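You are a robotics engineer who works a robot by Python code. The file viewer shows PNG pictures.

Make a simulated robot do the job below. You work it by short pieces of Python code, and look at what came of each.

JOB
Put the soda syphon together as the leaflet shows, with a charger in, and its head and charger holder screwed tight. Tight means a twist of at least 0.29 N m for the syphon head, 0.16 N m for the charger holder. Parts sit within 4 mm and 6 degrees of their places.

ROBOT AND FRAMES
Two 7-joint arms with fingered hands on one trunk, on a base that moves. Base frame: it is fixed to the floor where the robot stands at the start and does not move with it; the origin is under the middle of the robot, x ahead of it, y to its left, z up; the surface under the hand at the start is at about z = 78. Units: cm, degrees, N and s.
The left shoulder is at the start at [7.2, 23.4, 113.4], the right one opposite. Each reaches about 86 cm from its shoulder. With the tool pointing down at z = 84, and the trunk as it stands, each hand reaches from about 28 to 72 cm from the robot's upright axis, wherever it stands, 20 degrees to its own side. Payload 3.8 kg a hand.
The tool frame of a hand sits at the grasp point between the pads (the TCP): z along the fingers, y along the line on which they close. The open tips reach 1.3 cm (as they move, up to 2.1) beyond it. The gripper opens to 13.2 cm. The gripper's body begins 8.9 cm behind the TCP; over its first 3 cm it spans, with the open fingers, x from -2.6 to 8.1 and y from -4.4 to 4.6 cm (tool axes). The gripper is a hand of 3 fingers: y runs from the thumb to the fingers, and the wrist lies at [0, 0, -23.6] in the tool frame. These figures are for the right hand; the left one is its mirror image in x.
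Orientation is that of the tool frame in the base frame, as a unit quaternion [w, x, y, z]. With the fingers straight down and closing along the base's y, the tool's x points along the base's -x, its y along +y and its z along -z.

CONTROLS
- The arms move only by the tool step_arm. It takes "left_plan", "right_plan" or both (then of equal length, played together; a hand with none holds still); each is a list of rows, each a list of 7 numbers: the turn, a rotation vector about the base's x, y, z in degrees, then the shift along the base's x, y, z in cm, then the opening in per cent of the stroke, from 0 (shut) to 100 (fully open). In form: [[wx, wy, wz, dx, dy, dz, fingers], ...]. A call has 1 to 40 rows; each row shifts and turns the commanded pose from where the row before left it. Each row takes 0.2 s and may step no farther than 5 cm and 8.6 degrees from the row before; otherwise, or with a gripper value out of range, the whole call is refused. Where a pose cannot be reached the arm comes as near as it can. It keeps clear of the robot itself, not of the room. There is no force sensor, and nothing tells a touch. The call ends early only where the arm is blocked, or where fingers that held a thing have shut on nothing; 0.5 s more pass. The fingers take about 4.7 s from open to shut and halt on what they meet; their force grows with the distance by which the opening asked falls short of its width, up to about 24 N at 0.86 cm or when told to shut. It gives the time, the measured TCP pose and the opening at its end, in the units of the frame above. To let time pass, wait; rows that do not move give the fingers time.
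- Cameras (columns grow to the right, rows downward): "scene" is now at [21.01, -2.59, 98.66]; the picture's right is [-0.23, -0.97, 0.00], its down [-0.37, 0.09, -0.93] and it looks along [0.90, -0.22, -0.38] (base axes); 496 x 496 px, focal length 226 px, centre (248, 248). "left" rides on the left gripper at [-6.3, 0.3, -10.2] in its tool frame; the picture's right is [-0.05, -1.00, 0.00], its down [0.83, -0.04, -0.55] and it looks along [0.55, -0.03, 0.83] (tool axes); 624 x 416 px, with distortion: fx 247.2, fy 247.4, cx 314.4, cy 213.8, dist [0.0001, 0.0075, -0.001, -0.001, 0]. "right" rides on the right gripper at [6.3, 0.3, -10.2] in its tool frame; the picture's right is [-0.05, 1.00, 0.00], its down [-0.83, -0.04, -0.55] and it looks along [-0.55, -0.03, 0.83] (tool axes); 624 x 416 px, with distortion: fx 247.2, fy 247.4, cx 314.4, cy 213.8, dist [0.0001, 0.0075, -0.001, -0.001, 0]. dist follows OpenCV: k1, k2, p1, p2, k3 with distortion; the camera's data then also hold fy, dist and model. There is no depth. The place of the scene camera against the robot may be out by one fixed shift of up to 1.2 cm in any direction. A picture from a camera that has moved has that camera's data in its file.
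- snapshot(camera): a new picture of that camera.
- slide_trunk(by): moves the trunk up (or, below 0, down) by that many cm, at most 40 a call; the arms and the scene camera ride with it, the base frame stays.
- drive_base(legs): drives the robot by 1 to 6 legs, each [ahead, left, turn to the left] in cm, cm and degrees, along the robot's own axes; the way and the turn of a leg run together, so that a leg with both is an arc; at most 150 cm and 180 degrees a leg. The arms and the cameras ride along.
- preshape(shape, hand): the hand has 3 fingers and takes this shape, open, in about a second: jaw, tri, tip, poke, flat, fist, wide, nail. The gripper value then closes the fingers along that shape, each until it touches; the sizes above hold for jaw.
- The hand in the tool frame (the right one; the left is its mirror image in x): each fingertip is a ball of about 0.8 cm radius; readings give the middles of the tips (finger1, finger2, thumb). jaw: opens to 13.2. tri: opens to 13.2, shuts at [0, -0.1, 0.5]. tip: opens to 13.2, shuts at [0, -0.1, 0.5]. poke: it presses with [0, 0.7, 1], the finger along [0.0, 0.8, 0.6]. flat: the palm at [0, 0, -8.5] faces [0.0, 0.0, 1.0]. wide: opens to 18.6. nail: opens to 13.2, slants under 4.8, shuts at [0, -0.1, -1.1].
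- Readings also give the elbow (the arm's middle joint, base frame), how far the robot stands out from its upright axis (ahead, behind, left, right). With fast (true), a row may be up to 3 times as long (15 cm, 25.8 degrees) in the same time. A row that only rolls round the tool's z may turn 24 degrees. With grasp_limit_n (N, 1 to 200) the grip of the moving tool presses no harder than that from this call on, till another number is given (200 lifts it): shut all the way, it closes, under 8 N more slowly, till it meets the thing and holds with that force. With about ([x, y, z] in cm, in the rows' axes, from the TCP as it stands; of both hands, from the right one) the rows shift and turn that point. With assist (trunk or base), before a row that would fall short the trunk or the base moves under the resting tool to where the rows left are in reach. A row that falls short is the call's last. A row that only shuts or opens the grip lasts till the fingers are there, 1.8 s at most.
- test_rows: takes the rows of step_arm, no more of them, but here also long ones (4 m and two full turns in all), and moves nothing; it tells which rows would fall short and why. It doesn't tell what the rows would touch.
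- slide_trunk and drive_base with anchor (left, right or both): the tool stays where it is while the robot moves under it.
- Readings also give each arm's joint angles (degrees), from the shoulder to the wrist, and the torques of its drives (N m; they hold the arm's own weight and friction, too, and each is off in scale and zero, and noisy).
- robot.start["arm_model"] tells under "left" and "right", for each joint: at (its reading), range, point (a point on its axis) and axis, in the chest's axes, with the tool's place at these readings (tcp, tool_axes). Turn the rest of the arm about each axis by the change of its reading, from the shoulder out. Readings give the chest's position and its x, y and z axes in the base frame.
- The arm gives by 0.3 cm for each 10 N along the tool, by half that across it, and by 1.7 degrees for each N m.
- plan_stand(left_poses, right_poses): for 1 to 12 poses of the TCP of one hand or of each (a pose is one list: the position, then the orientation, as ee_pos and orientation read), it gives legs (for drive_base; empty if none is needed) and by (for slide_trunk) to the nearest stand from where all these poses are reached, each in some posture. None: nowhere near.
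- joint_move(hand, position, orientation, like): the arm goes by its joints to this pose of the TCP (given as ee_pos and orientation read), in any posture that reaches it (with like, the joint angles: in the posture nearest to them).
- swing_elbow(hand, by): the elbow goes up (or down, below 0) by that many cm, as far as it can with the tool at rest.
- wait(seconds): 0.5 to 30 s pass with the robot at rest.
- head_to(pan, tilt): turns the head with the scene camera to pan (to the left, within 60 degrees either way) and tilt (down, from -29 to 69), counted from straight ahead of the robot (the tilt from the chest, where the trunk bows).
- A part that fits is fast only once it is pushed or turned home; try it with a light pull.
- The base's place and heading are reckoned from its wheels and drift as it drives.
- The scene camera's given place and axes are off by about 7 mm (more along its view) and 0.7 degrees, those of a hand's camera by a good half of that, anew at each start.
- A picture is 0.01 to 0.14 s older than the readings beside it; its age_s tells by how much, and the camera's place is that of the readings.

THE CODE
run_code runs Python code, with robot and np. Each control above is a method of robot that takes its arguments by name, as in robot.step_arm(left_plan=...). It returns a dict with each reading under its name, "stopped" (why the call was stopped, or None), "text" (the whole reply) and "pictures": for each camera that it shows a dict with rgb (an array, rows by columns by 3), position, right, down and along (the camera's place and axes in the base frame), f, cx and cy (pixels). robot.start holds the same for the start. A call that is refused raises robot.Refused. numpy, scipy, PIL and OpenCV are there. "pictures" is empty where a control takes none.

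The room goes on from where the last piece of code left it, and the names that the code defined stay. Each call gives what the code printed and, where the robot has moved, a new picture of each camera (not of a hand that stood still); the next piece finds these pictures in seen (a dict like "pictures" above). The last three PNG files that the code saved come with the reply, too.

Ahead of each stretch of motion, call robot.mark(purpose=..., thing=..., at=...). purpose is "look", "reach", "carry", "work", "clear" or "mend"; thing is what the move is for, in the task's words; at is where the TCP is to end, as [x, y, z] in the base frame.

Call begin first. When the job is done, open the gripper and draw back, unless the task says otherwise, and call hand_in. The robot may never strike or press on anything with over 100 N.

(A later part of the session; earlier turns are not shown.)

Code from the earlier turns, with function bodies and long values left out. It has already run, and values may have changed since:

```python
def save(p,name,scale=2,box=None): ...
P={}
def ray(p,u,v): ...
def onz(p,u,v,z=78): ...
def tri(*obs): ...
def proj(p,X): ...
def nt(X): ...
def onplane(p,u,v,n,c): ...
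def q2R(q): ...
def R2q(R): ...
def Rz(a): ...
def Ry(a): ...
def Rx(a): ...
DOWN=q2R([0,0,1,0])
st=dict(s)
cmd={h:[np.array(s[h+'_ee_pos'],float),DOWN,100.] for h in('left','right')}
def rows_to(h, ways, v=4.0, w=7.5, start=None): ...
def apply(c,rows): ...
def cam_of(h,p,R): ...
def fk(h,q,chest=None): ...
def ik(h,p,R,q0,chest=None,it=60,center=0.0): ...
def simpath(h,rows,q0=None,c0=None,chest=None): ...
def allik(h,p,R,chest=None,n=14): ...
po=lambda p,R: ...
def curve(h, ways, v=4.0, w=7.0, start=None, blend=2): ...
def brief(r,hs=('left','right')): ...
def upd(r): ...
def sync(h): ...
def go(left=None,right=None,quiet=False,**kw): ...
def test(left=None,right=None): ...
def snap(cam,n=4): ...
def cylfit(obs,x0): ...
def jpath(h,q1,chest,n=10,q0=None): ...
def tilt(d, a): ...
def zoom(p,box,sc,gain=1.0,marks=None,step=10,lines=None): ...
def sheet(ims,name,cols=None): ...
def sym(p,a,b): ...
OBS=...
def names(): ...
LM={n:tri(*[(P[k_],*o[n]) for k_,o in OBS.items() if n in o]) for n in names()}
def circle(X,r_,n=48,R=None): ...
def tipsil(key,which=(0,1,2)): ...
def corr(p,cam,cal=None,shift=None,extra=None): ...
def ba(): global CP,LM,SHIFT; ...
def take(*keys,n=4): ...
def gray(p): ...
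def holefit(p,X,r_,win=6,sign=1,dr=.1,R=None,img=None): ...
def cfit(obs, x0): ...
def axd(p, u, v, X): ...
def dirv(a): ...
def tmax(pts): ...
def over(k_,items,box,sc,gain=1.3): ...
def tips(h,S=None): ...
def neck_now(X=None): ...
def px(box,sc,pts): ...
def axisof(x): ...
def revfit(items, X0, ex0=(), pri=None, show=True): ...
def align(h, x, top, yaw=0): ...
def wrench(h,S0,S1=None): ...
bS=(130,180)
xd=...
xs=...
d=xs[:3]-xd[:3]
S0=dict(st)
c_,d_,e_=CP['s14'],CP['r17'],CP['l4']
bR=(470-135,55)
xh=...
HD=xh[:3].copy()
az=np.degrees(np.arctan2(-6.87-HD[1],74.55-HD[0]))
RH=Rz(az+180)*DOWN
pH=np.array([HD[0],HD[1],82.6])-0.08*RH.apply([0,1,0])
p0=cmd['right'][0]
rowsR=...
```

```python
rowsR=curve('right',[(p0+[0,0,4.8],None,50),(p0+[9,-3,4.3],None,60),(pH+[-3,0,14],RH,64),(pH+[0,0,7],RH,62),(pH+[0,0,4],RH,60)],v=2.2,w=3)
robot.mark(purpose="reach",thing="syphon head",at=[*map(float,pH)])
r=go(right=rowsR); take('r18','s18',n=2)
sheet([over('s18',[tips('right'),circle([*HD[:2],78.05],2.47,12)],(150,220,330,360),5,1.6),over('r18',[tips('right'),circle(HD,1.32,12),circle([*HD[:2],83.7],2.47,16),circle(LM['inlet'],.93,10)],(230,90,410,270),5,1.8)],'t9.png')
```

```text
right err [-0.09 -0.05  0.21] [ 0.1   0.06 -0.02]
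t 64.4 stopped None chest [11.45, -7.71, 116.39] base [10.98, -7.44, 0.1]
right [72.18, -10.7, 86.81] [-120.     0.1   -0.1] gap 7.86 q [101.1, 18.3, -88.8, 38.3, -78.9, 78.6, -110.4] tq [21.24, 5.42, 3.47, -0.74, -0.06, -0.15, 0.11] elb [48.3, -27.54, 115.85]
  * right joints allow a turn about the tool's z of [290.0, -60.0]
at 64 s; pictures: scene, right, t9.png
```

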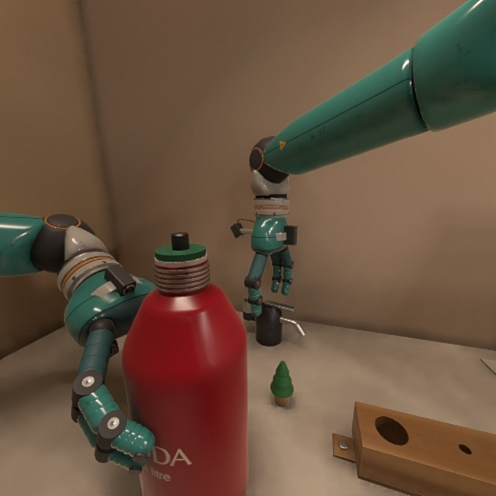

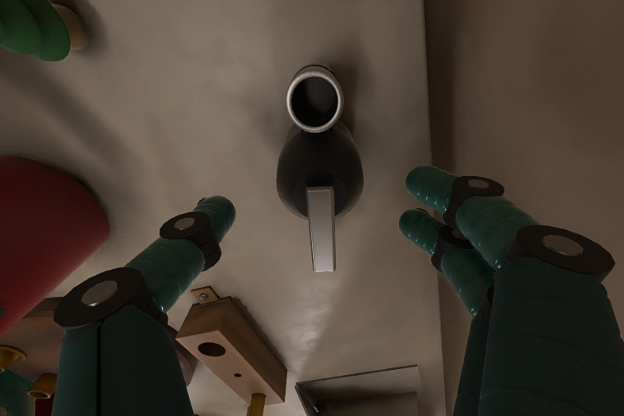

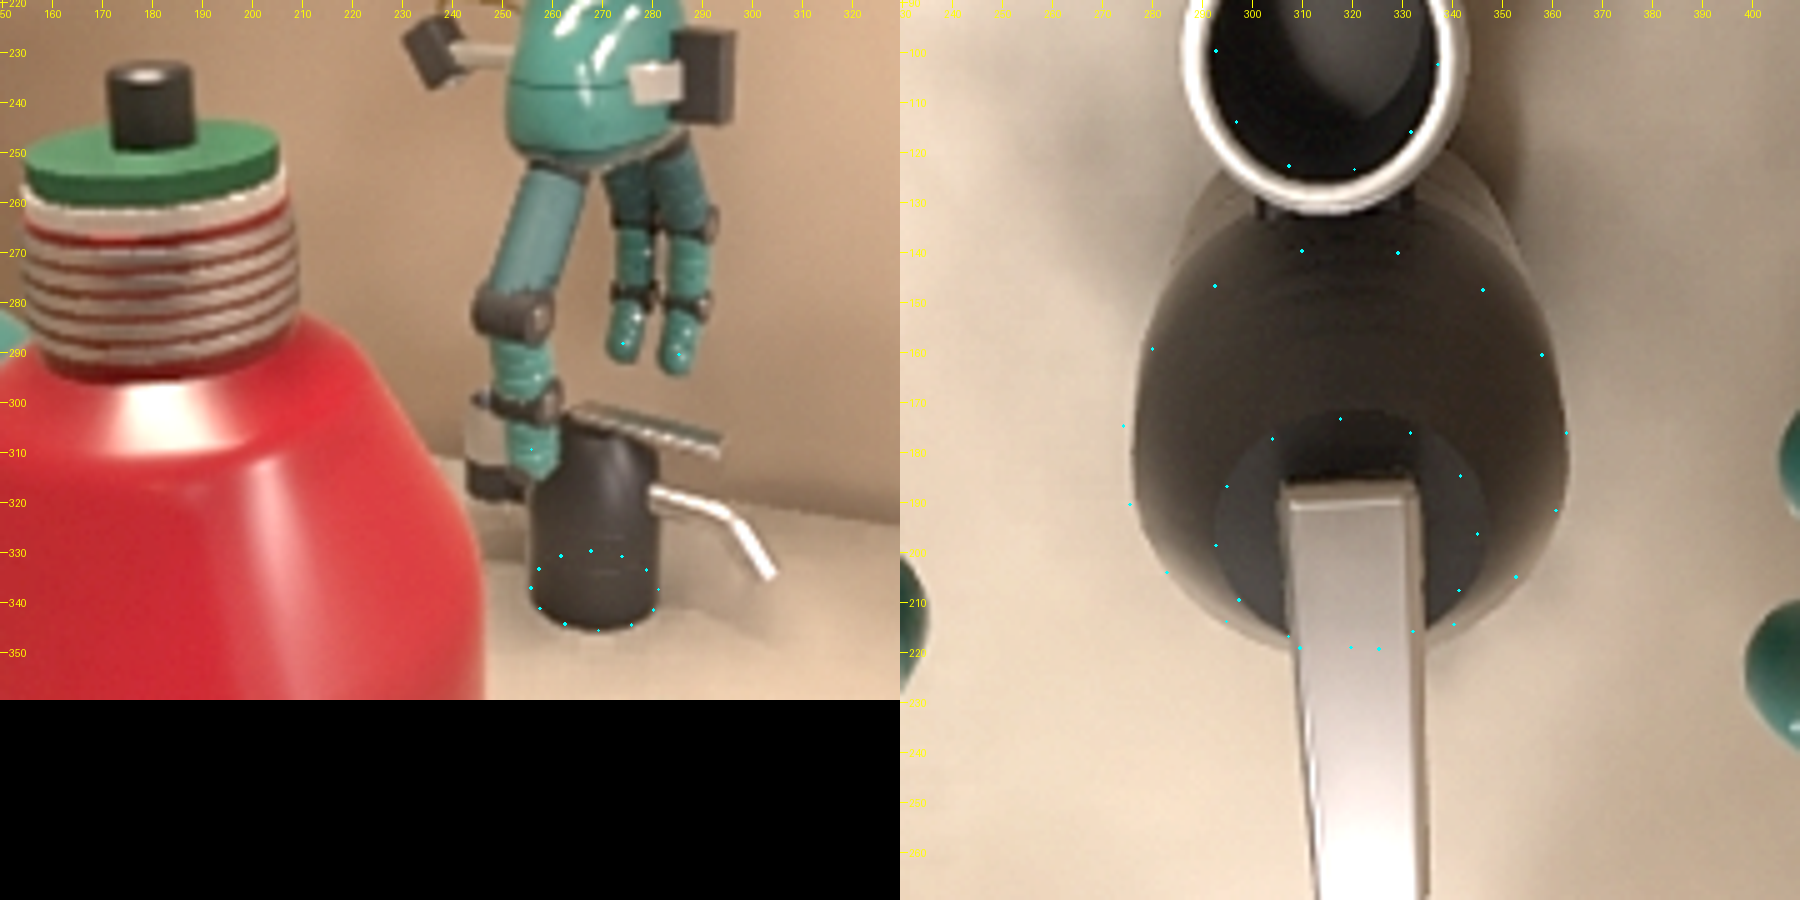

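```python
pH=pH+[0.08,0.0,-0.3]
r=go(right=curve('right',[(pH,RH,48)],v=0.9,blend=1)+[[0,0,0,0,0,0,0]],grasp_limit_n=200); print(r['right_fingertips'])
take('r19','s19',n=2)
sheet([over('s19',[tips('right'),circle([*HD[:2],78.05],2.47,12)],(220,240,330,360),6,1.6),over('r19',[tips('right'),circle(HD,1.32,12),circle([*HD[:2],83.7],2.47,16),circle(LM['inlet'],.93,10)],(220,70,420,330),4,1.8)],'t10.png')
```

```text
right err [-0.16 -0.17 -0.04] [ 0.1   0.06 -0.18]
t 67.4 stopped None chest [11.46, -7.71, 116.38] base [10.98, -7.44, 0.1]
right [72.19, -10.82, 82.26] [-120.2    0.1   -0.1] gap 4.46 q [97.3, 14.1, -89.5, 31.6, -79.9, 75.7, -113.5] tq [21.16, 4.37, 3.08, -0.86, 0.01, -0.08, 0.06] elb [47.47, -25.44, 112.85]
  * right joints allow a turn about the tool's z of [290.0, -60.0]
[[1.19, 2.92, 0.44], [-1.18, 2.96, 0.55], [0.03, -3.01, 0.36]]
at 67 s; pictures: scene, right, t10.png
```

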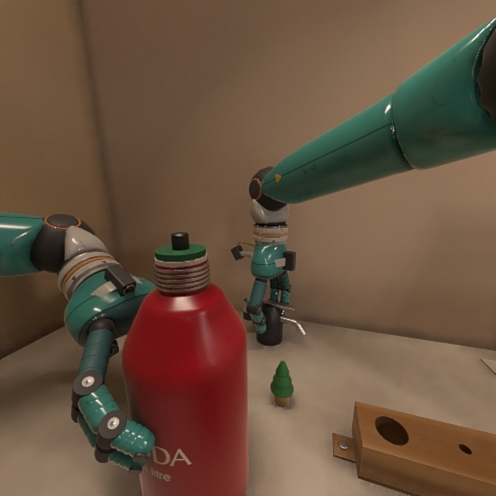

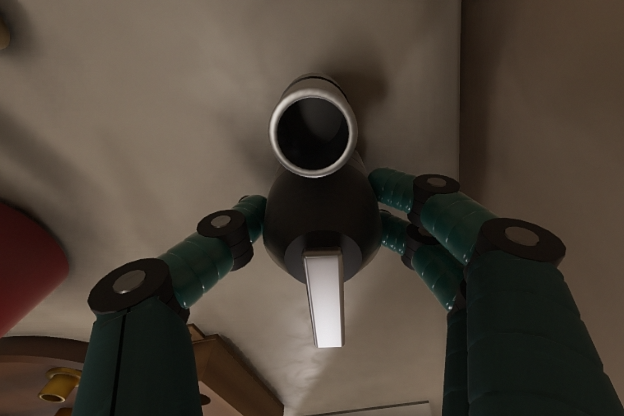

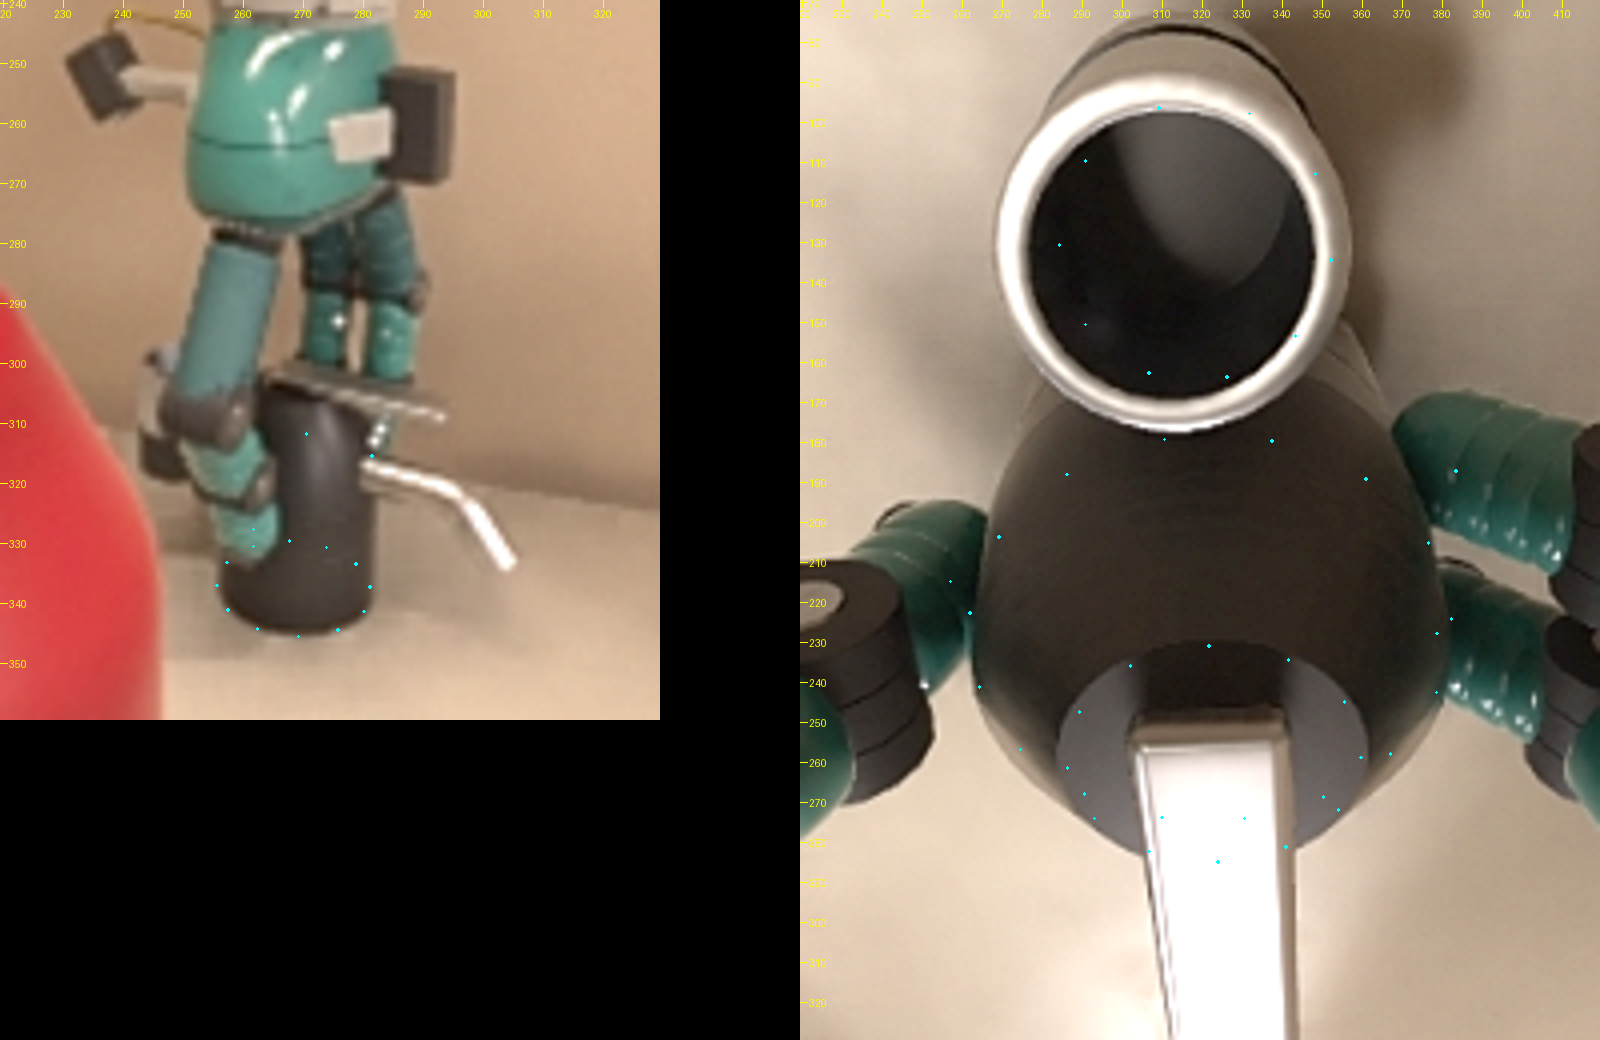

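```python
AX=np.array([49.99,-2.53])
def onax(z,yaw,c=0.08):
    R=Rz(yaw)*DOWN; return np.array([AX[0],AX[1],z])-R.apply([0,c,0]),R
Y0=338; pT,RT=onax(107.3,Y0); p0=cmd['right'][0]
rowsR=curve('right',[(p0+[-.3,0,4],None,0),([67,-9.5,99],Rz(270)*DOWN,0),([59,-6.5,108.5],Rz(310)*DOWN,0),(pT+[0,0,1],RT,0),(pT,RT,0)],v=2.5,w=7,blend=2)
c1=apply(cmd['right'],rowsR)
print(test(right=rowsR+[[0,0,0,0,0,-3.5,0]]+[[0,0,-80,0,0,-.1,0]]*4))
t_=test(right=rowsR)
if t_.startswith('every'):
    robot.mark(purpose="carry",thing="syphon head",at=[*map(float,pT)])
    r=go(right=rowsR); take('r20','s20',n=2); print(r['right_fingertips'])
    sheet([zoom(P['s20'],(110,120,250,310),5,1.6),zoom(P['r20'],(220,70,420,330),4,1.8)],'t11.png')
```

```text
every row is in reach
right fingertips at the last pose, as now bent (base frame): [[47.9, -0.3, 102.9], [50.1, 0.6, 102.9], [50.9, -5.5, 103.1]]
right err [ 0.08 -0.02  0.06] [-0.07  0.25 -0.37]
t 71.9 stopped None chest [11.51, -7.66, 116.39] base [10.98, -7.44, 0.1]
right [50.04, -2.62, 107.36] [-22.4   0.2  -0.2] gap 4.45 q [118.8, 33.1, -73.3, 94.8, -71.0, 92.3, -159.6] tq [15.91, 5.3, 6.18, -1.12, 0.04, -0.17, 0.08] elb [46.13, -32.24, 128.82]
  * right joints allow a turn about the tool's z of [360.0, -10.0]
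[[1.19, 2.92, 0.44], [-1.18, 2.96, 0.55], [0.03, -3.01, 0.36]]
at 72 s; pictures: scene, right, t11.png
```

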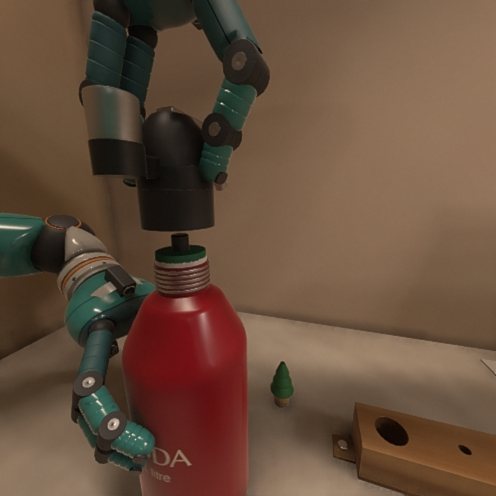

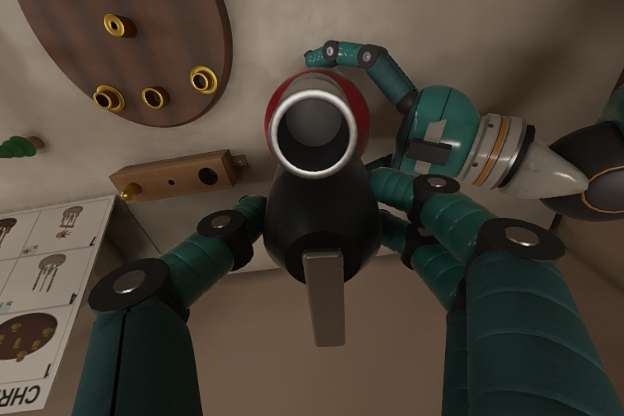

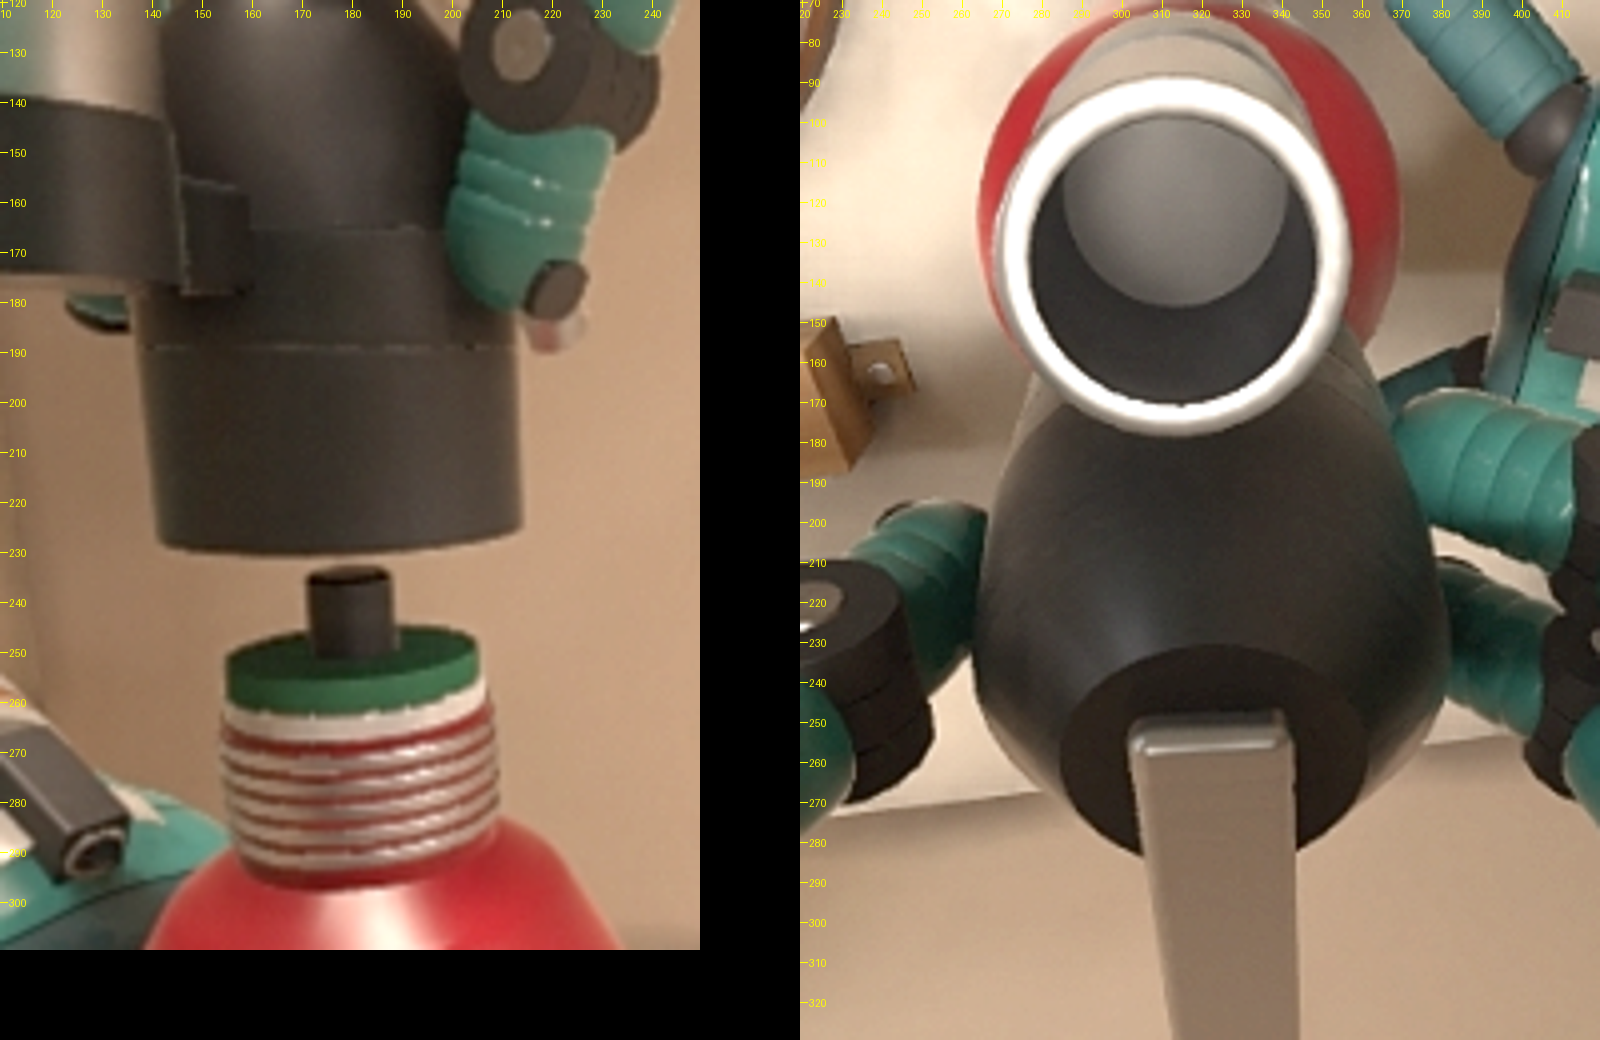

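```python
c_,d_=CP['s20'],CP['r20']; bS=(110,120)
for nm,pts in(('head low',[(157,510),(523,510)]),('head up',[(140,360),(518,370)]),('stub',[(307,610),(395,610)]),('neck',[(221,775),(498,760)])):
    a=[axd(c_,u,v,AX) for u,v in px(bS,5,pts)]; print(nm,a,round((a[0][0]+a[1][0])/2,2))
print('bottom z',onplane(c_,177.5,230,dirv(15.7),np.r_[AX,0]@dirv(15.7)-2.47))
bR=(20,70)
revfit([(d_,'cir',0,4.87,px(bR,4,[(978,220),(1402,215),(1180,3),(1040,62),(1330,55)]))],[50,-2.5,92.6],pri=lambda x:np.r_[x[3:5]*100,(x[2]-92.6)*.1])
revfit([(CP['r17'],'cir',0,4.87,[(249.5,128),(383.5,126)]),(CP['r17'],'cir',-8.7,1.85,[(280.3,204),(358,202),(319,169.5),(319,236.5)])],[50,-2.5,92.6],pri=lambda x:np.r_[x[3:5]*100,(x[2]-92.6)*.1])
revfit([(d_,'cir',0,1.35,px(bR,4,[(1060,765),(1369,752),(1215,644),(1130,850),(1300,845)])),(d_,'sil',0,2.47,px(bR,4,[(1020,420),(1380,385),(975,640),(1447,620)])),(c_,'sil',0,2.47,px(bS,5,[(157,510),(523,510),(140,360),(518,370)]))],[50,-2.5,110.3],pri=lambda x:x[3:5]*10)
```

```text
head low [(2.5, 103.62), (-2.53, 103.4)] -0.01
head up [(2.48, 105.6), (-2.54, 105.43)] -0.03
stub [(0.68, 102.04), (-0.57, 101.95)] 0.06
neck [(2.08, 99.71), (-1.97, 99.48)] 0.06
bottom z [ 47.61  -3.2  103.23]
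top [49.93 -2.56 93.46] lean deg [ 0. -0.] extra []
  res [[0.01, 0.03, -0.04, 0.04, 0.0], [0.0, -0.0, 0.09]]
top [50.04 -2.28 92.99] lean deg [ 0. -0.] extra []
  res [[0.1, 0.08], [-0.11, -0.09, -0.08, -0.06], [0.0, -0.01, 0.04]]
top [ 50.07  -2.52 110.43] lean deg [ 0.18 -0.07] extra []
  res [[0.03, 0.03, 0.02, 0.01, -0.01], [0.08, 0.16, -0.14, -0.12], [0.04, 0.06, 0.03, 0.08], [0.03, -0.01]]
at 72 s; pictures: none, as the robot has not moved
```

```python
AX=np.array([49.92,-2.46]); S0=dict(st)
robot.mark(purpose="carry",thing="syphon head",at=[49.9,-2.5,103.5])
def line(r,h='right',S=None):
    F=wrench(h,S or S0); e=(q2R(r[h+'_orientation'])*cmd[h][1].inv()).as_rotvec(degrees=True)
    print('t',r['time_s'],'cmd z',round(cmd[h][0][2],2),'err',np.array(r[h+'_ee_pos'])-cmd[h][0],e.round(1),'F',F.round(1),'q7',r[h+'_joint angles'][6],'tq',r[h+'_joint torques'],'gap',r[h+'_finger_gap'],r['stopped'] or ''); return F
z=105.0
r=go(right=rows_to('right',[(*onax(106.6,Y0),0),(*onax(z,Y0),0)],v=0.4),quiet=True); F=line(r)
while F[2]<3.5 and z>102.6 and not r['stopped']:
    z-=0.35; r=go(right=rows_to('right',[(*onax(z,Y0),0)]),quiet=True); F=line(r)
take('r21','s21',n=1)
sheet([zoom(P['s21'],(110,130,250,320),5,1.6),zoom(P['r21'],(220,70,420,330),4,1.8)],'t12.png')
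```

```text
t 73.6 cmd z 105.0 err [ 0.01 -0.06  0.1 ] [0.  0.1 0.1] F [-0.4  0.2 -0.2] q7 -159.0 tq [16.05, 4.52, 6.37, -1.36, -0.06, -0.1, 0.09] gap 4.45 
t 74.1 cmd z 104.65 err [-0.06 -0.1  -0.06] [ 0.   0.1 -0.1] F [-0.2 -0.  -0.6] q7 -158.8 tq [16.46, 4.47, 6.44, -1.21, -0.03, -0.16, 0.07] gap 4.45 
t 74.6 cmd z 104.3 err [-0.07 -0.14  0.01] [ 0.   0.1 -0.1] F [-0.2 -0.  -1. ] q7 -158.7 tq [16.67, 4.63, 6.48, -1.29, -0.03, -0.16, 0.1] gap 4.45 
t 75.1 cmd z 103.95 err [-0.1  -0.16  0.08] [ 0.   0.1 -0. ] F [-2.   0.7 -1.4] q7 -158.5 tq [17.07, 4.94, 6.26, -1.96, -0.45, 0.01, 0.08] gap 4.45 
t 75.7 cmd z 103.6 err [-0.1  -0.06  0.32] [ 0.1 -0.  -0.1] F [-1.6 -0.4  5.6] q7 -158.4 tq [14.07, 4.46, 4.49, -1.04, -0.35, -0.27, 0.08] gap 4.45
at 76 s; pictures: scene, right, t12.png
```

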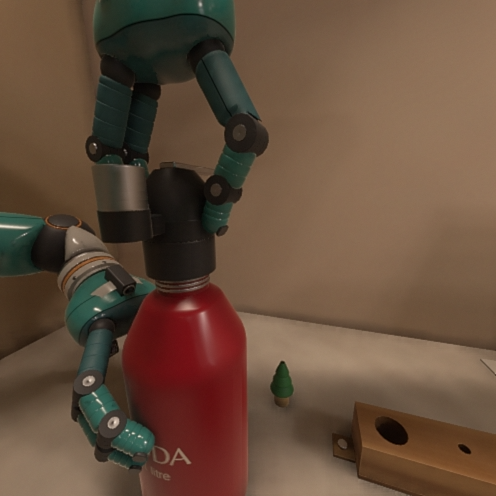

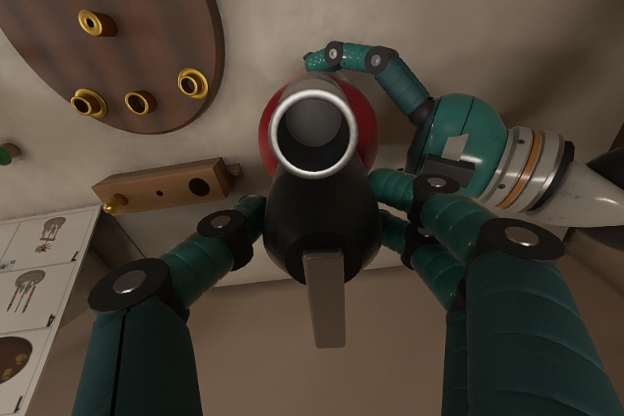

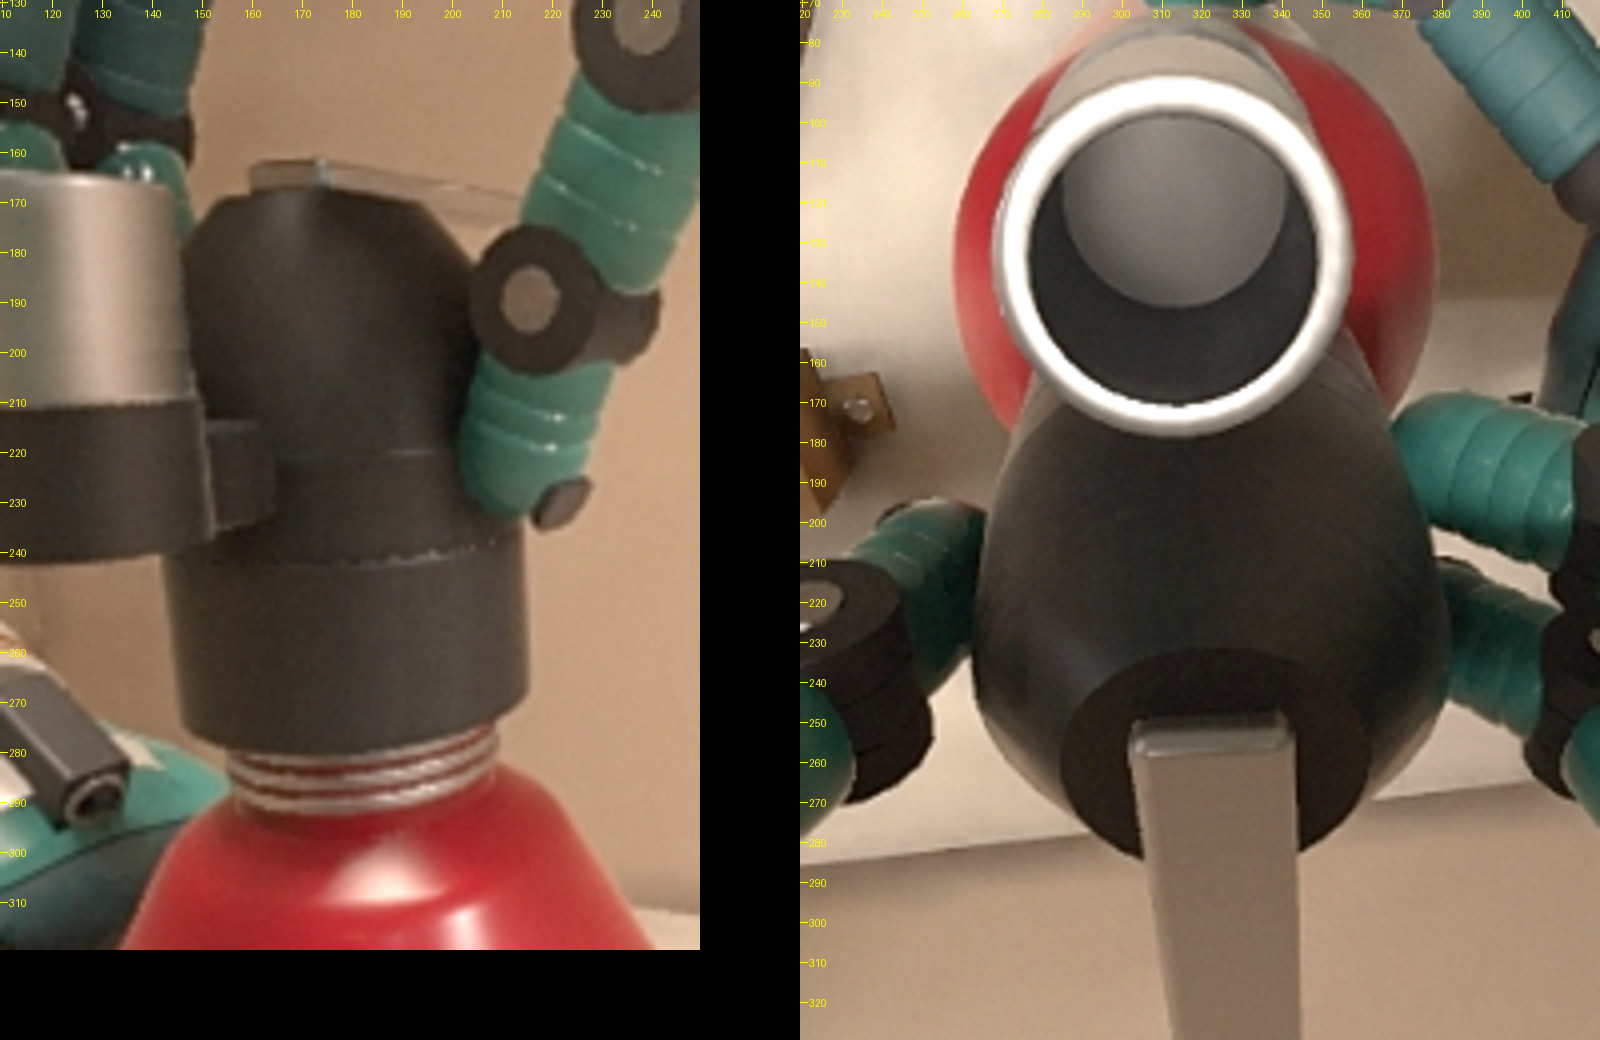

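```python
yaw=Y0; PITCH=0.4
def headz(show=False):
    # height of the head's lower rim against the bottle, from the scene camera
    p=snap('scene',1); g=p['rgb'][:,176:186,0].astype(float).mean(1); v=np.arange(268,305,.1); a=np.interp(v,np.arange(len(g)),g); b=np.median(g[258:270])
    vv=v[np.argmax(np.abs(a-b)>14)]
    return round(float(vv),1),round(float(onplane(corr(p,'scene'),181,vv,dirv(15.7),np.r_[AX,0]@dirv(15.7)-2.47)[2]),2)
def screw(deg,per=15,h='right',c=0.08):
    global yaw,z
    n=int(np.ceil(abs(deg)/per)); ways=[]
    for i in range(1,n+1): ways.append((*onax(z-PITCH*deg*i/n/360,yaw-deg*i/n,c),0))
    r=go(**{h:rows_to(h,ways,w=24)},quiet=True); yaw-=deg; z-=PITCH*deg/360
    return r
robot.mark(purpose="work",thing="syphon head",at=[49.9,-2.5,103.2])
print(headz())
for d_g in(45,75):
    r=screw(d_g); F=line(r); print(headz())
    if abs(r['right_joint torques'][6]-.08)>.2 or r['stopped']: break
```

```text
(280.4, 99.82)
t 76.8 cmd z 103.55 err [-0.19  0.    0.23] [0.1 0.1 0. ] F [-0.8  1.1  6.1] q7 -114.4 tq [14.09, 4.65, 3.66, -0.97, -0.14, 0.08, 0.12] gap 4.5 
(280.5, 99.77)
t 78.1 cmd z 103.47 err [0.01 0.07 0.43] [ 0.4 -0.4  0.3] F [-0.7  1.2  5.9] q7 -42.2 tq [13.95, 4.61, 3.67, -1.0, -0.11, 0.1, 0.13] gap 4.5 
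(281.5, 99.7)
at 78 s; pictures: scene, right
```

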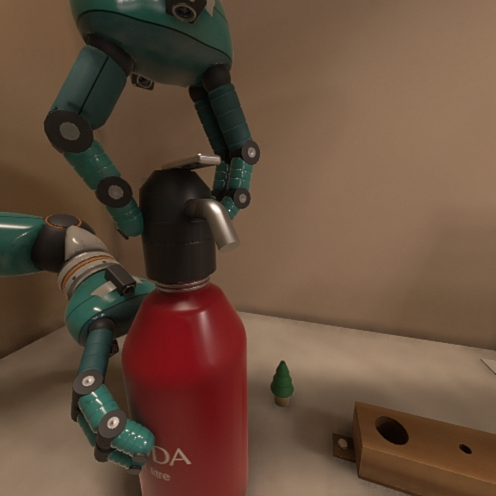

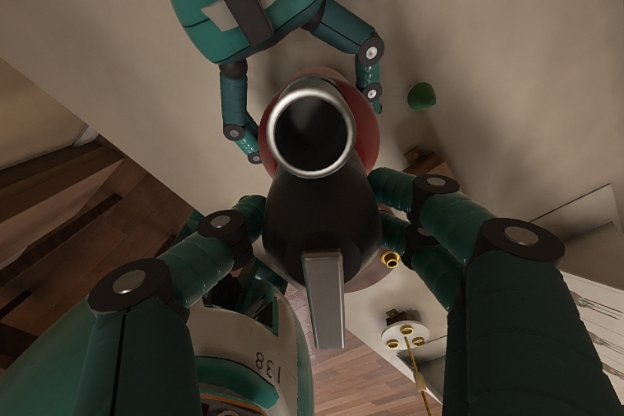

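```python
for d_g in(75,70,62):
    r=screw(d_g); F=line(r); print(headz())
    if abs(r['right_joint torques'][6]-.08)>.15 or r['stopped']: break
print(yaw,z,[ (k_,v) for k_,v in r.items() if 'allow' in k_])
```

```text
t 79.6 cmd z 103.38 err [ 0.14 -0.01  0.38] [ 0.3 -0.5  0.3] F [-0.2 -1.3  9.6] q7 28.0 tq [12.46, 2.91, 3.18, -1.37, 0.14, -0.48, 0.15] gap 4.49 
(285.3, 99.56)
t 81.1 cmd z 103.31 err [-0.09 -0.09  0.4 ] [ 0.2 -0.4  0.1] F [-2.5 -0.6  7.4] q7 90.3 tq [12.66, 4.38, 2.5, -2.93, -0.23, -0.47, 0.14] gap 4.49 
(282.1, 99.55)
t 82.4 cmd z 103.24 err [-0.15 -0.16  0.36] [-0.3 -0.4  0.3] F [-2.9 -0.6  7.3] q7 141.5 tq [11.82, 4.88, 1.35, -3.38, -0.08, -0.61, 0.11] gap 4.49 
(282.5, 99.53)
11 103.2366666666667 [("right joints allow a turn about the tool's z of", [60.0, -340.0])]
at 82 s; pictures: scene, right
```

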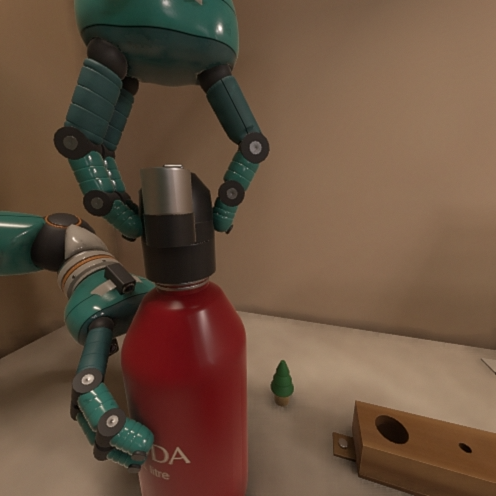

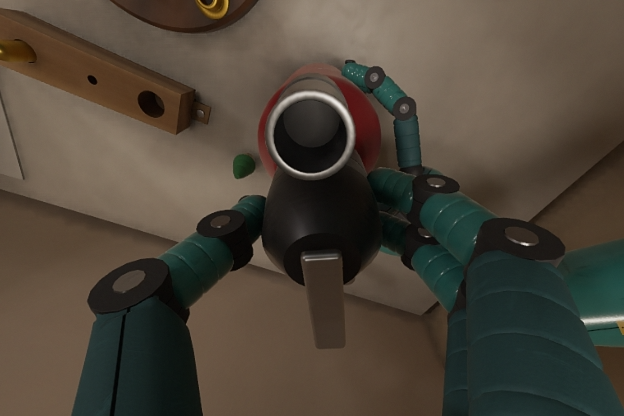

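```python
PITCH=0.0
r=screw(33); F=line(r); print(headz()); brief(r,['right']); print(yaw,z)
take('r22','s22',n=1)
zg=z+0.3
up=[[0,0,0,0,0,.3,46],[0,0,0,0,0,1.5,54],[0,0,0,0,0,2,56],[0,0,7,0,0,1.7,56]]
print(test(right=up+[[0,0,346/15,0,0,0,56]]*15+[[0,0,7,0,0,-1.7,56],[0,0,0,0,0,-2,54],[0,0,0,0,0,-1.5,48]]))
```

```text
t 83.3 cmd z 103.24 err [-0.11  0.    0.33] [-0.2 -0.1  0.4] F [-3.   0.5  6.1] q7 166.2 tq [11.13, 5.28, 0.5, -3.51, -0.08, -0.45, 0.1] gap 4.49 
(283.8, 99.44)
t 83.3 stopped None chest [11.28, -7.66, 116.25] base [10.98, -7.43, 0.1]
right [49.78, -2.53, 103.57] [-21.6  -0.2  -0.2] gap 4.49 q [159.1, 21.3, -131.0, 97.0, -20.0, 51.3, 166.2] tq [11.13, 5.28, 0.5, -3.51, -0.08, -0.45, 0.1] elb [34.59, -22.23, 143.7]
  * right joints allow a turn about the tool's z of [20.0, -360.0]
-22 103.2366666666667
every row is in reach
right fingertips at the last pose, as now bent (base frame): [[49.8, 0.5, 103.0], [52.1, -0.3, 103.1], [48.7, -5.4, 103.2]]
at 83 s; pictures: scene, right
```

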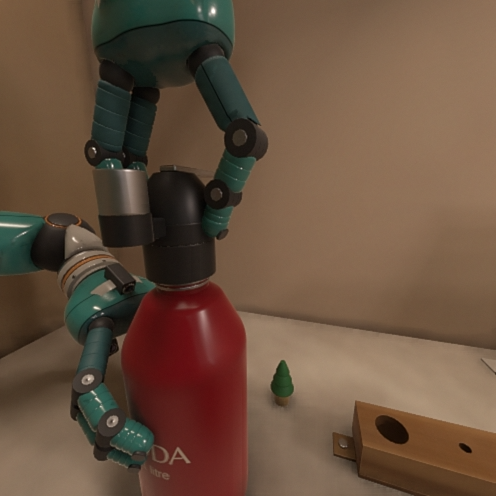

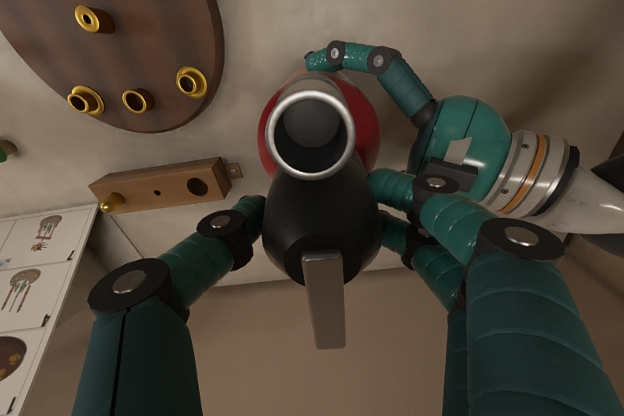

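```python
def rewind(h,deg,zup,zg,g,c=0.08,last=None):
    global yaw,z
    ways=[(*onax(z+.25,yaw,c),g-4),(*onax(z+1.7,yaw,c),g),(*onax(zup-1.6,yaw,c),g),(*onax(zup,yaw+6,c),g)]
    n=int(np.ceil((deg-12)/23.5))
    ways+=[(*onax(zup,yaw+6+(deg-12)*i/n,c),g) for i in range(1,n+1)]
    yaw+=deg; z=zg
    ways+=[(*onax(zup-1.6,yaw,c),g),(*onax(z+1.3,yaw,c),g),(*onax(z,yaw,c),g-4)]
    return rows_to(h,ways,w=24)
rows=[[0,0,0,0,0,0,42]]+rewind('right',360,109.2,103.45,52)
t_=test(right=rows); print(t_)
if t_.startswith('every'):
    r=go(right=rows); S0=dict(st); take('r23',n=1); print(headz())
    print(holefit(CP['r22'],onz(CP['r22'],312,133,106.3),.96,win=3),holefit(CP['r23'],onz(CP['r23'],312,133,106.3),.96,win=12))
```

```text
every row is in reach
right fingertips at the last pose, as now bent (base frame): [[49.8, 0.5, 102.9], [52.1, -0.3, 103.0], [48.7, -5.4, 103.1]]
right err [-0.04 -0.01  0.01] [ 0.18  0.32 -0.01]
t 89.0 stopped None chest [11.3, -7.67, 116.28] base [10.98, -7.44, 0.1]
right [49.85, -2.54, 103.46] [-22.    0.4   0. ] gap 6.06 q [113.4, 31.8, -72.4, 97.6, -76.5, 91.5, -157.4] tq [16.23, 4.84, 6.12, -0.77, 0.06, -0.08, 0.11] elb [47.76, -32.37, 125.4]
  * right joints allow a turn about the tool's z of [360.0, -10.0]
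(284.4, 99.45)
(np.float64(310.08507506392914), np.float64(136.51391206758896)) (np.float64(308.3850400317164), np.float64(137.39073222883266))
at 89 s; pictures: scene, right
```

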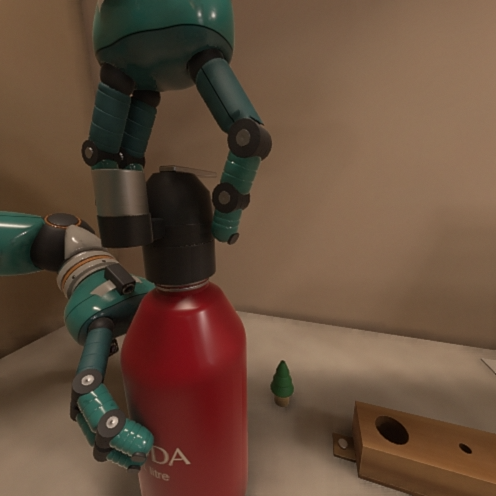

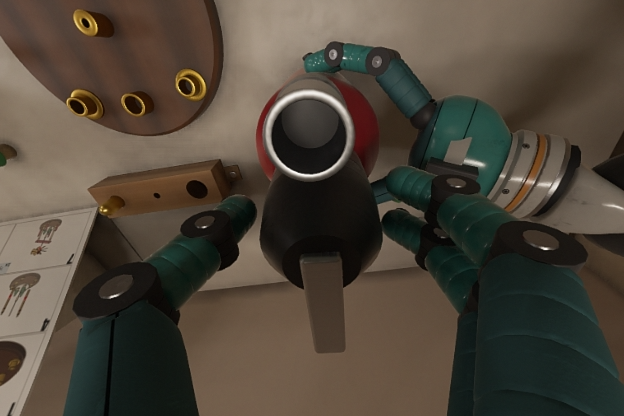

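```python
PITCH=0.35
r=go(right=[[0,0,0,0,0,0,0]],grasp_limit_n=16,quiet=True); line(r); print(r['right_fingertips'])
z-=0.05
for d_g in(60,60,45,45,45,45,30,30):
    r=screw(d_g); F=line(r)
    if abs(r['right_joint torques'][6]-.08)>.15 or r['stopped']: break
print(yaw,z,headz())
```

```text
t 90.4 cmd z 103.45 err [-0.07 -0.05 -0.01] [ 0.2  0.2 -0.1] F [-1.  -0.3 -1.4] q7 -157.2 tq [16.54, 5.31, 6.77, -1.06, -0.19, -0.15, 0.06] gap 4.45 
[[1.18, 2.84, 0.44], [-1.18, 2.96, 0.53], [-0.07, -3.09, 0.43]]
t 91.6 cmd z 103.34 err [-0.07 -0.08 -0.1 ] [ 0.3 -0.2  0. ] F [-0.2  2.3  0.3] q7 -98.3 tq [15.93, 5.74, 5.29, -1.06, 0.02, 0.46, 0.03] gap 4.4 
t 92.8 cmd z 103.28 err [ 0.01 -0.01 -0.01] [-0.   0.1 -0.2] F [ 0.8  2.6 -0.4] q7 -39.7 tq [15.91, 4.87, 5.41, -1.69, 0.28, 0.55, 0.07] gap 4.37 
t 93.9 cmd z 103.24 err [-0.02 -0.19 -0.03] [0. 0. 0.] F [ 1.1  1.8 -0.2] q7 3.1 tq [15.88, 4.77, 5.25, -1.94, 0.35, 0.36, 0.16] gap 4.37 
t 95.0 cmd z 103.2 err [-0.08 -0.14  0.07] [-0.4  0.  -0.2] F [ 0.8 -0.2 -0.7] q7 46.1 tq [16.11, 5.37, 5.61, -2.33, 0.34, -0.13, 0.1] gap 4.4 
t 96.0 cmd z 103.15 err [ 0.06 -0.17 -0.  ] [-0.  -0.2  0.1] F [-0.8 -0.8  0.1] q7 87.4 tq [14.81, 5.61, 5.5, -3.44, 0.04, -0.3, 0.1] gap 4.4 
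t 97.1 cmd z 103.11 err [-0.01 -0.16  0.07] [ 0.  -0.1 -0.1] F [-1.5 -0.  -2.7] q7 127.6 tq [15.35, 7.11, 4.96, -4.62, -0.06, -0.18, 0.08] gap 4.4 
t 98.0 cmd z 103.08 err [-0.   -0.13  0.06] [ 0.2  0.1 -0.1] F [-2.8  0.6 -2. ] q7 153.2 tq [14.84, 7.08, 3.89, -5.02, -0.28, -0.15, 0.06] gap 4.4 
t 98.9 cmd z 103.05 err [-0.03  0.    0.02] [0.  0.2 0.1] F [-3.4  1.4 -1.1] q7 172.2 tq [14.0, 7.54, 1.57, -4.82, -0.3, -0.17, 0.09] gap 4.4 
-22 103.04999999999998 (289.6, 99.08)
at 99 s; pictures: scene, right
```

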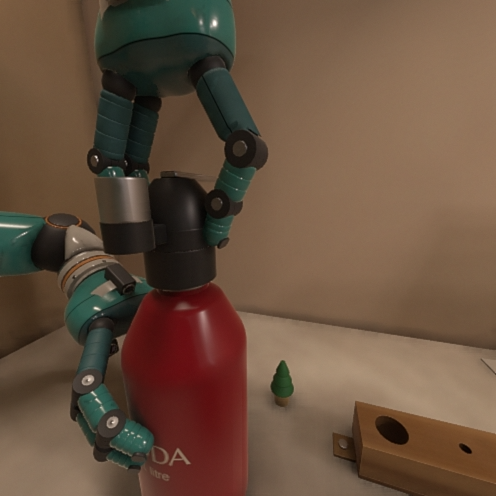

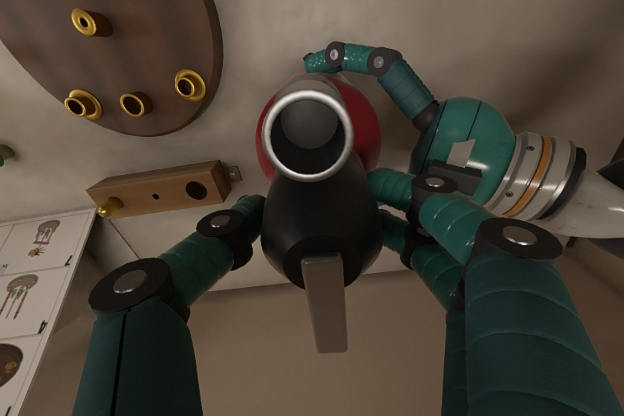

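```python
rows=[[0,0,0,0,0,0,42]]+rewind('right',360,108.85,103.1,52,c=0.02)
t_=test(right=rows); print(t_)
if t_.startswith('every'):
    r=go(right=rows+[[0,0,0,0,0,0,0]],quiet=True); S0=dict(st); line(r); print(r['right_fingertips'],r['left_joint torques'])
    z-=0.05
    for d_g in(45,45,45,45,45,30,30,30,30):
        r=screw(d_g,c=0.02); F=line(r)
        if abs(r['right_joint torques'][6]-.08)>.12 or r['stopped']: break
    print(yaw,z,headz(),r['left_joint torques'])
```

```text
every row is in reach
right fingertips at the last pose, as now bent (base frame): [[49.8, 0.6, 102.7], [52.1, -0.2, 102.7], [48.7, -5.4, 102.8]]
t 106.0 cmd z 103.1 err [ 0.03 -0.16  0.15] [ 0.2 -0.2 -0. ] F [-0. -0. -0.] q7 -157.0 tq [16.45, 4.77, 6.65, -1.15, -0.14, -0.27, 0.05] gap 4.37 
[[1.17, 3.04, 0.49], [-1.18, 2.96, 0.53], [-0.07, -3.09, 0.43]] [12.78, 4.07, 6.15, 2.34, 0.86, -0.31, 0.19]
t 107.0 cmd z 103.01 err [-0.05 -0.13  0.2 ] [ 0.2  0.  -0.2] F [-1.6  1.2  3.5] q7 -112.5 tq [14.93, 4.34, 5.34, -1.81, -0.52, 0.05, 0.14] gap 4.34 
t 108.0 cmd z 102.96 err [-0.14 -0.01  0.17] [-0.1 -0.1 -0.3] F [-1.2  2.1  2.8] q7 -67.9 tq [15.55, 5.35, 4.97, -1.41, -0.41, 0.22, 0.09] gap 4.31 
t 109.0 cmd z 102.92 err [-0.04 -0.05  0.14] [ 0.  -0.1 -0.2] F [-1.7  2.6  3.6] q7 -24.0 tq [15.18, 5.39, 4.29, -2.17, -0.51, 0.34, 0.14] gap 4.3 
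t 110.1 cmd z 102.87 err [-0.02 -0.04  0.17] [-0.1 -0.1  0.2] F [-0.4  2.9  2.2] q7 19.4 tq [15.04, 5.97, 4.84, -1.63, -0.21, 0.4, 0.14] gap 4.3 
t 111.1 cmd z 102.83 err [-0.03 -0.07  0.14] [-0.2  0.1 -0.2] F [0.2 3.6 2.7] q7 62.5 tq [14.88, 5.95, 4.0, -1.84, -0.07, 0.56, 0.14] gap 4.3 
t 112.0 cmd z 102.8 err [ 0.02 -0.04  0.13] [-0.1  0.1  0.1] F [0.9 2.3 1.3] q7 90.1 tq [15.44, 4.96, 4.7, -2.42, 0.11, 0.29, 0.1] gap 4.3 
t 112.8 cmd z 102.77 err [-0.08 -0.16  0.11] [ 0.1  0.2 -0.2] F [3.  1.5 1.7] q7 118.4 tq [15.4, 4.12, 4.66, -2.09, 0.61, 0.17, 0.13] gap 4.3 
t 113.5 cmd z 102.74 err [-0.07 -0.18  0.12] [ 0.2  0.  -0.3] F [2.8 0.9 0.6] q7 145.7 tq [15.33, 4.68, 4.94, -2.64, 0.58, 0.05, 0.08] gap 4.3 
t 114.3 cmd z 102.71 err [ 0.   -0.12  0.27] [ 0.2  0.2 -0.1] F [2.5 1.3 1.2] q7 170.2 tq [14.68, 5.34, 3.93, -2.59, 0.52, 0.18, 0.11] gap 4.3 
-7 102.71458333333331 (302.8, 98.62) [13.27, 3.94, 5.71, 2.29, 0.61, -0.03, 0.17]
at 114 s; pictures: scene, right
```

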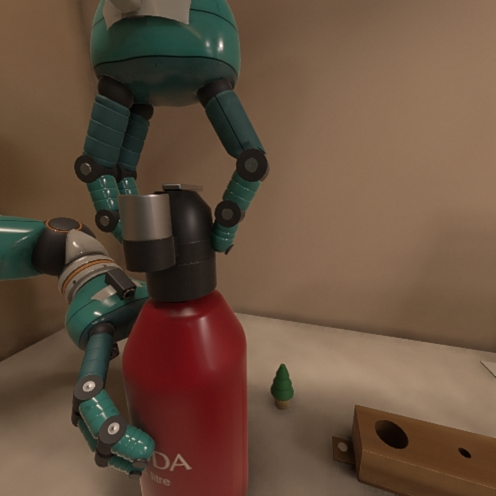

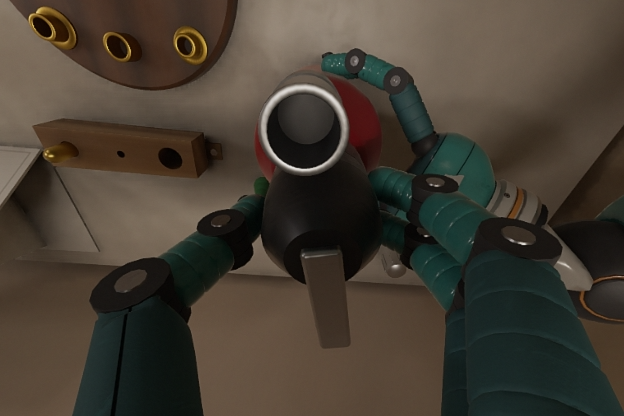

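```python
take('r24','s24',n=1)
rows=[[0,0,0,0,0,0,42]]+rewind('right',182,108.5,102.7,52,c=0.05)
t_=test(right=rows); print(t_)
if t_.startswith('every'):
    r=go(right=rows,quiet=True); S0=dict(st); line(r); take('r25',n=1)
    r=go(right=[[0,0,0,0,0,0,0]],quiet=True,grasp_limit_n=200); line(r); print(r['right_fingertips'],r['left_joint torques']); take('r26','s26',n=1)
    for d_g in(15,15,15,15,20,20,20):
        r=screw(d_g,per=10,c=0.05); F=line(r)
        if abs(r['right_joint torques'][6]-.07)>.14 or r['stopped']: break
    print(yaw,z,headz(),r['left_joint torques']); take('r27','s27',n=1)
    sheet([zoom(P[k_],(60,160,290,496),2,1.6,step=0) for k_ in('s26','s27')]+[zoom(P[k_],(200,40,430,376),2,1.8,step=0) for k_ in('r26','r27')],'t13.png')
```

```text
every row is in reach
right fingertips at the last pose, as now bent (base frame): [[50.8, -5.5, 102.4], [48.4, -5.4, 102.4], [50.1, 0.6, 102.5]]
t 118.6 cmd z 102.7 err [-0.04 -0.02  0.21] [ 0.1 -0.2 -0. ] F [-0. -0. -0.] q7 3.4 tq [15.61, 4.92, 5.55, -1.38, 0.05, -0.09, 0.1] gap 6.11 
t 120.0 cmd z 102.7 err [-0.    0.03  0.28] [ 0.1 -0.1 -0.2] F [ 0.1  1.2 -3.2] q7 3.5 tq [16.88, 4.81, 6.21, -2.01, 0.06, 0.21, 0.04] gap 4.36 
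[[1.12, 2.86, 0.47], [-1.14, 2.86, 0.58], [-0.13, -3.13, 0.33]] [12.39, 4.7, 6.39, 2.4, 0.88, -0.17, 0.23]
t 120.9 cmd z 102.69 err [-0.01  0.02  0.25] [-0.3  0.1 -0.1] F [ 0.5  1.1 -1.3] q7 17.8 tq [16.16, 4.54, 5.57, -1.92, 0.18, 0.19, 0.12] gap 4.37 
t 121.6 cmd z 102.67 err [-0.01 -0.02  0.24] [-0.1  0.1 -0. ] F [ 0.4  0.6 -0.6] q7 31.8 tq [16.05, 5.18, 5.3, -1.53, 0.15, 0.06, 0.19] gap 4.37 
t 122.3 cmd z 102.66 err [-0.01 -0.02  0.24] [-0.2  0.2  0.6] F [ 0.6  0.  -0.5] q7 45.6 tq [15.92, 4.89, 5.25, -2.23, 0.24, -0.08, 0.41] gap 4.33 
130 102.65625 (297.9, 98.58) [12.98, 3.81, 6.12, 2.05, 0.81, 0.0, 0.22]
at 122 s; pictures: scene, right, t13.png
```

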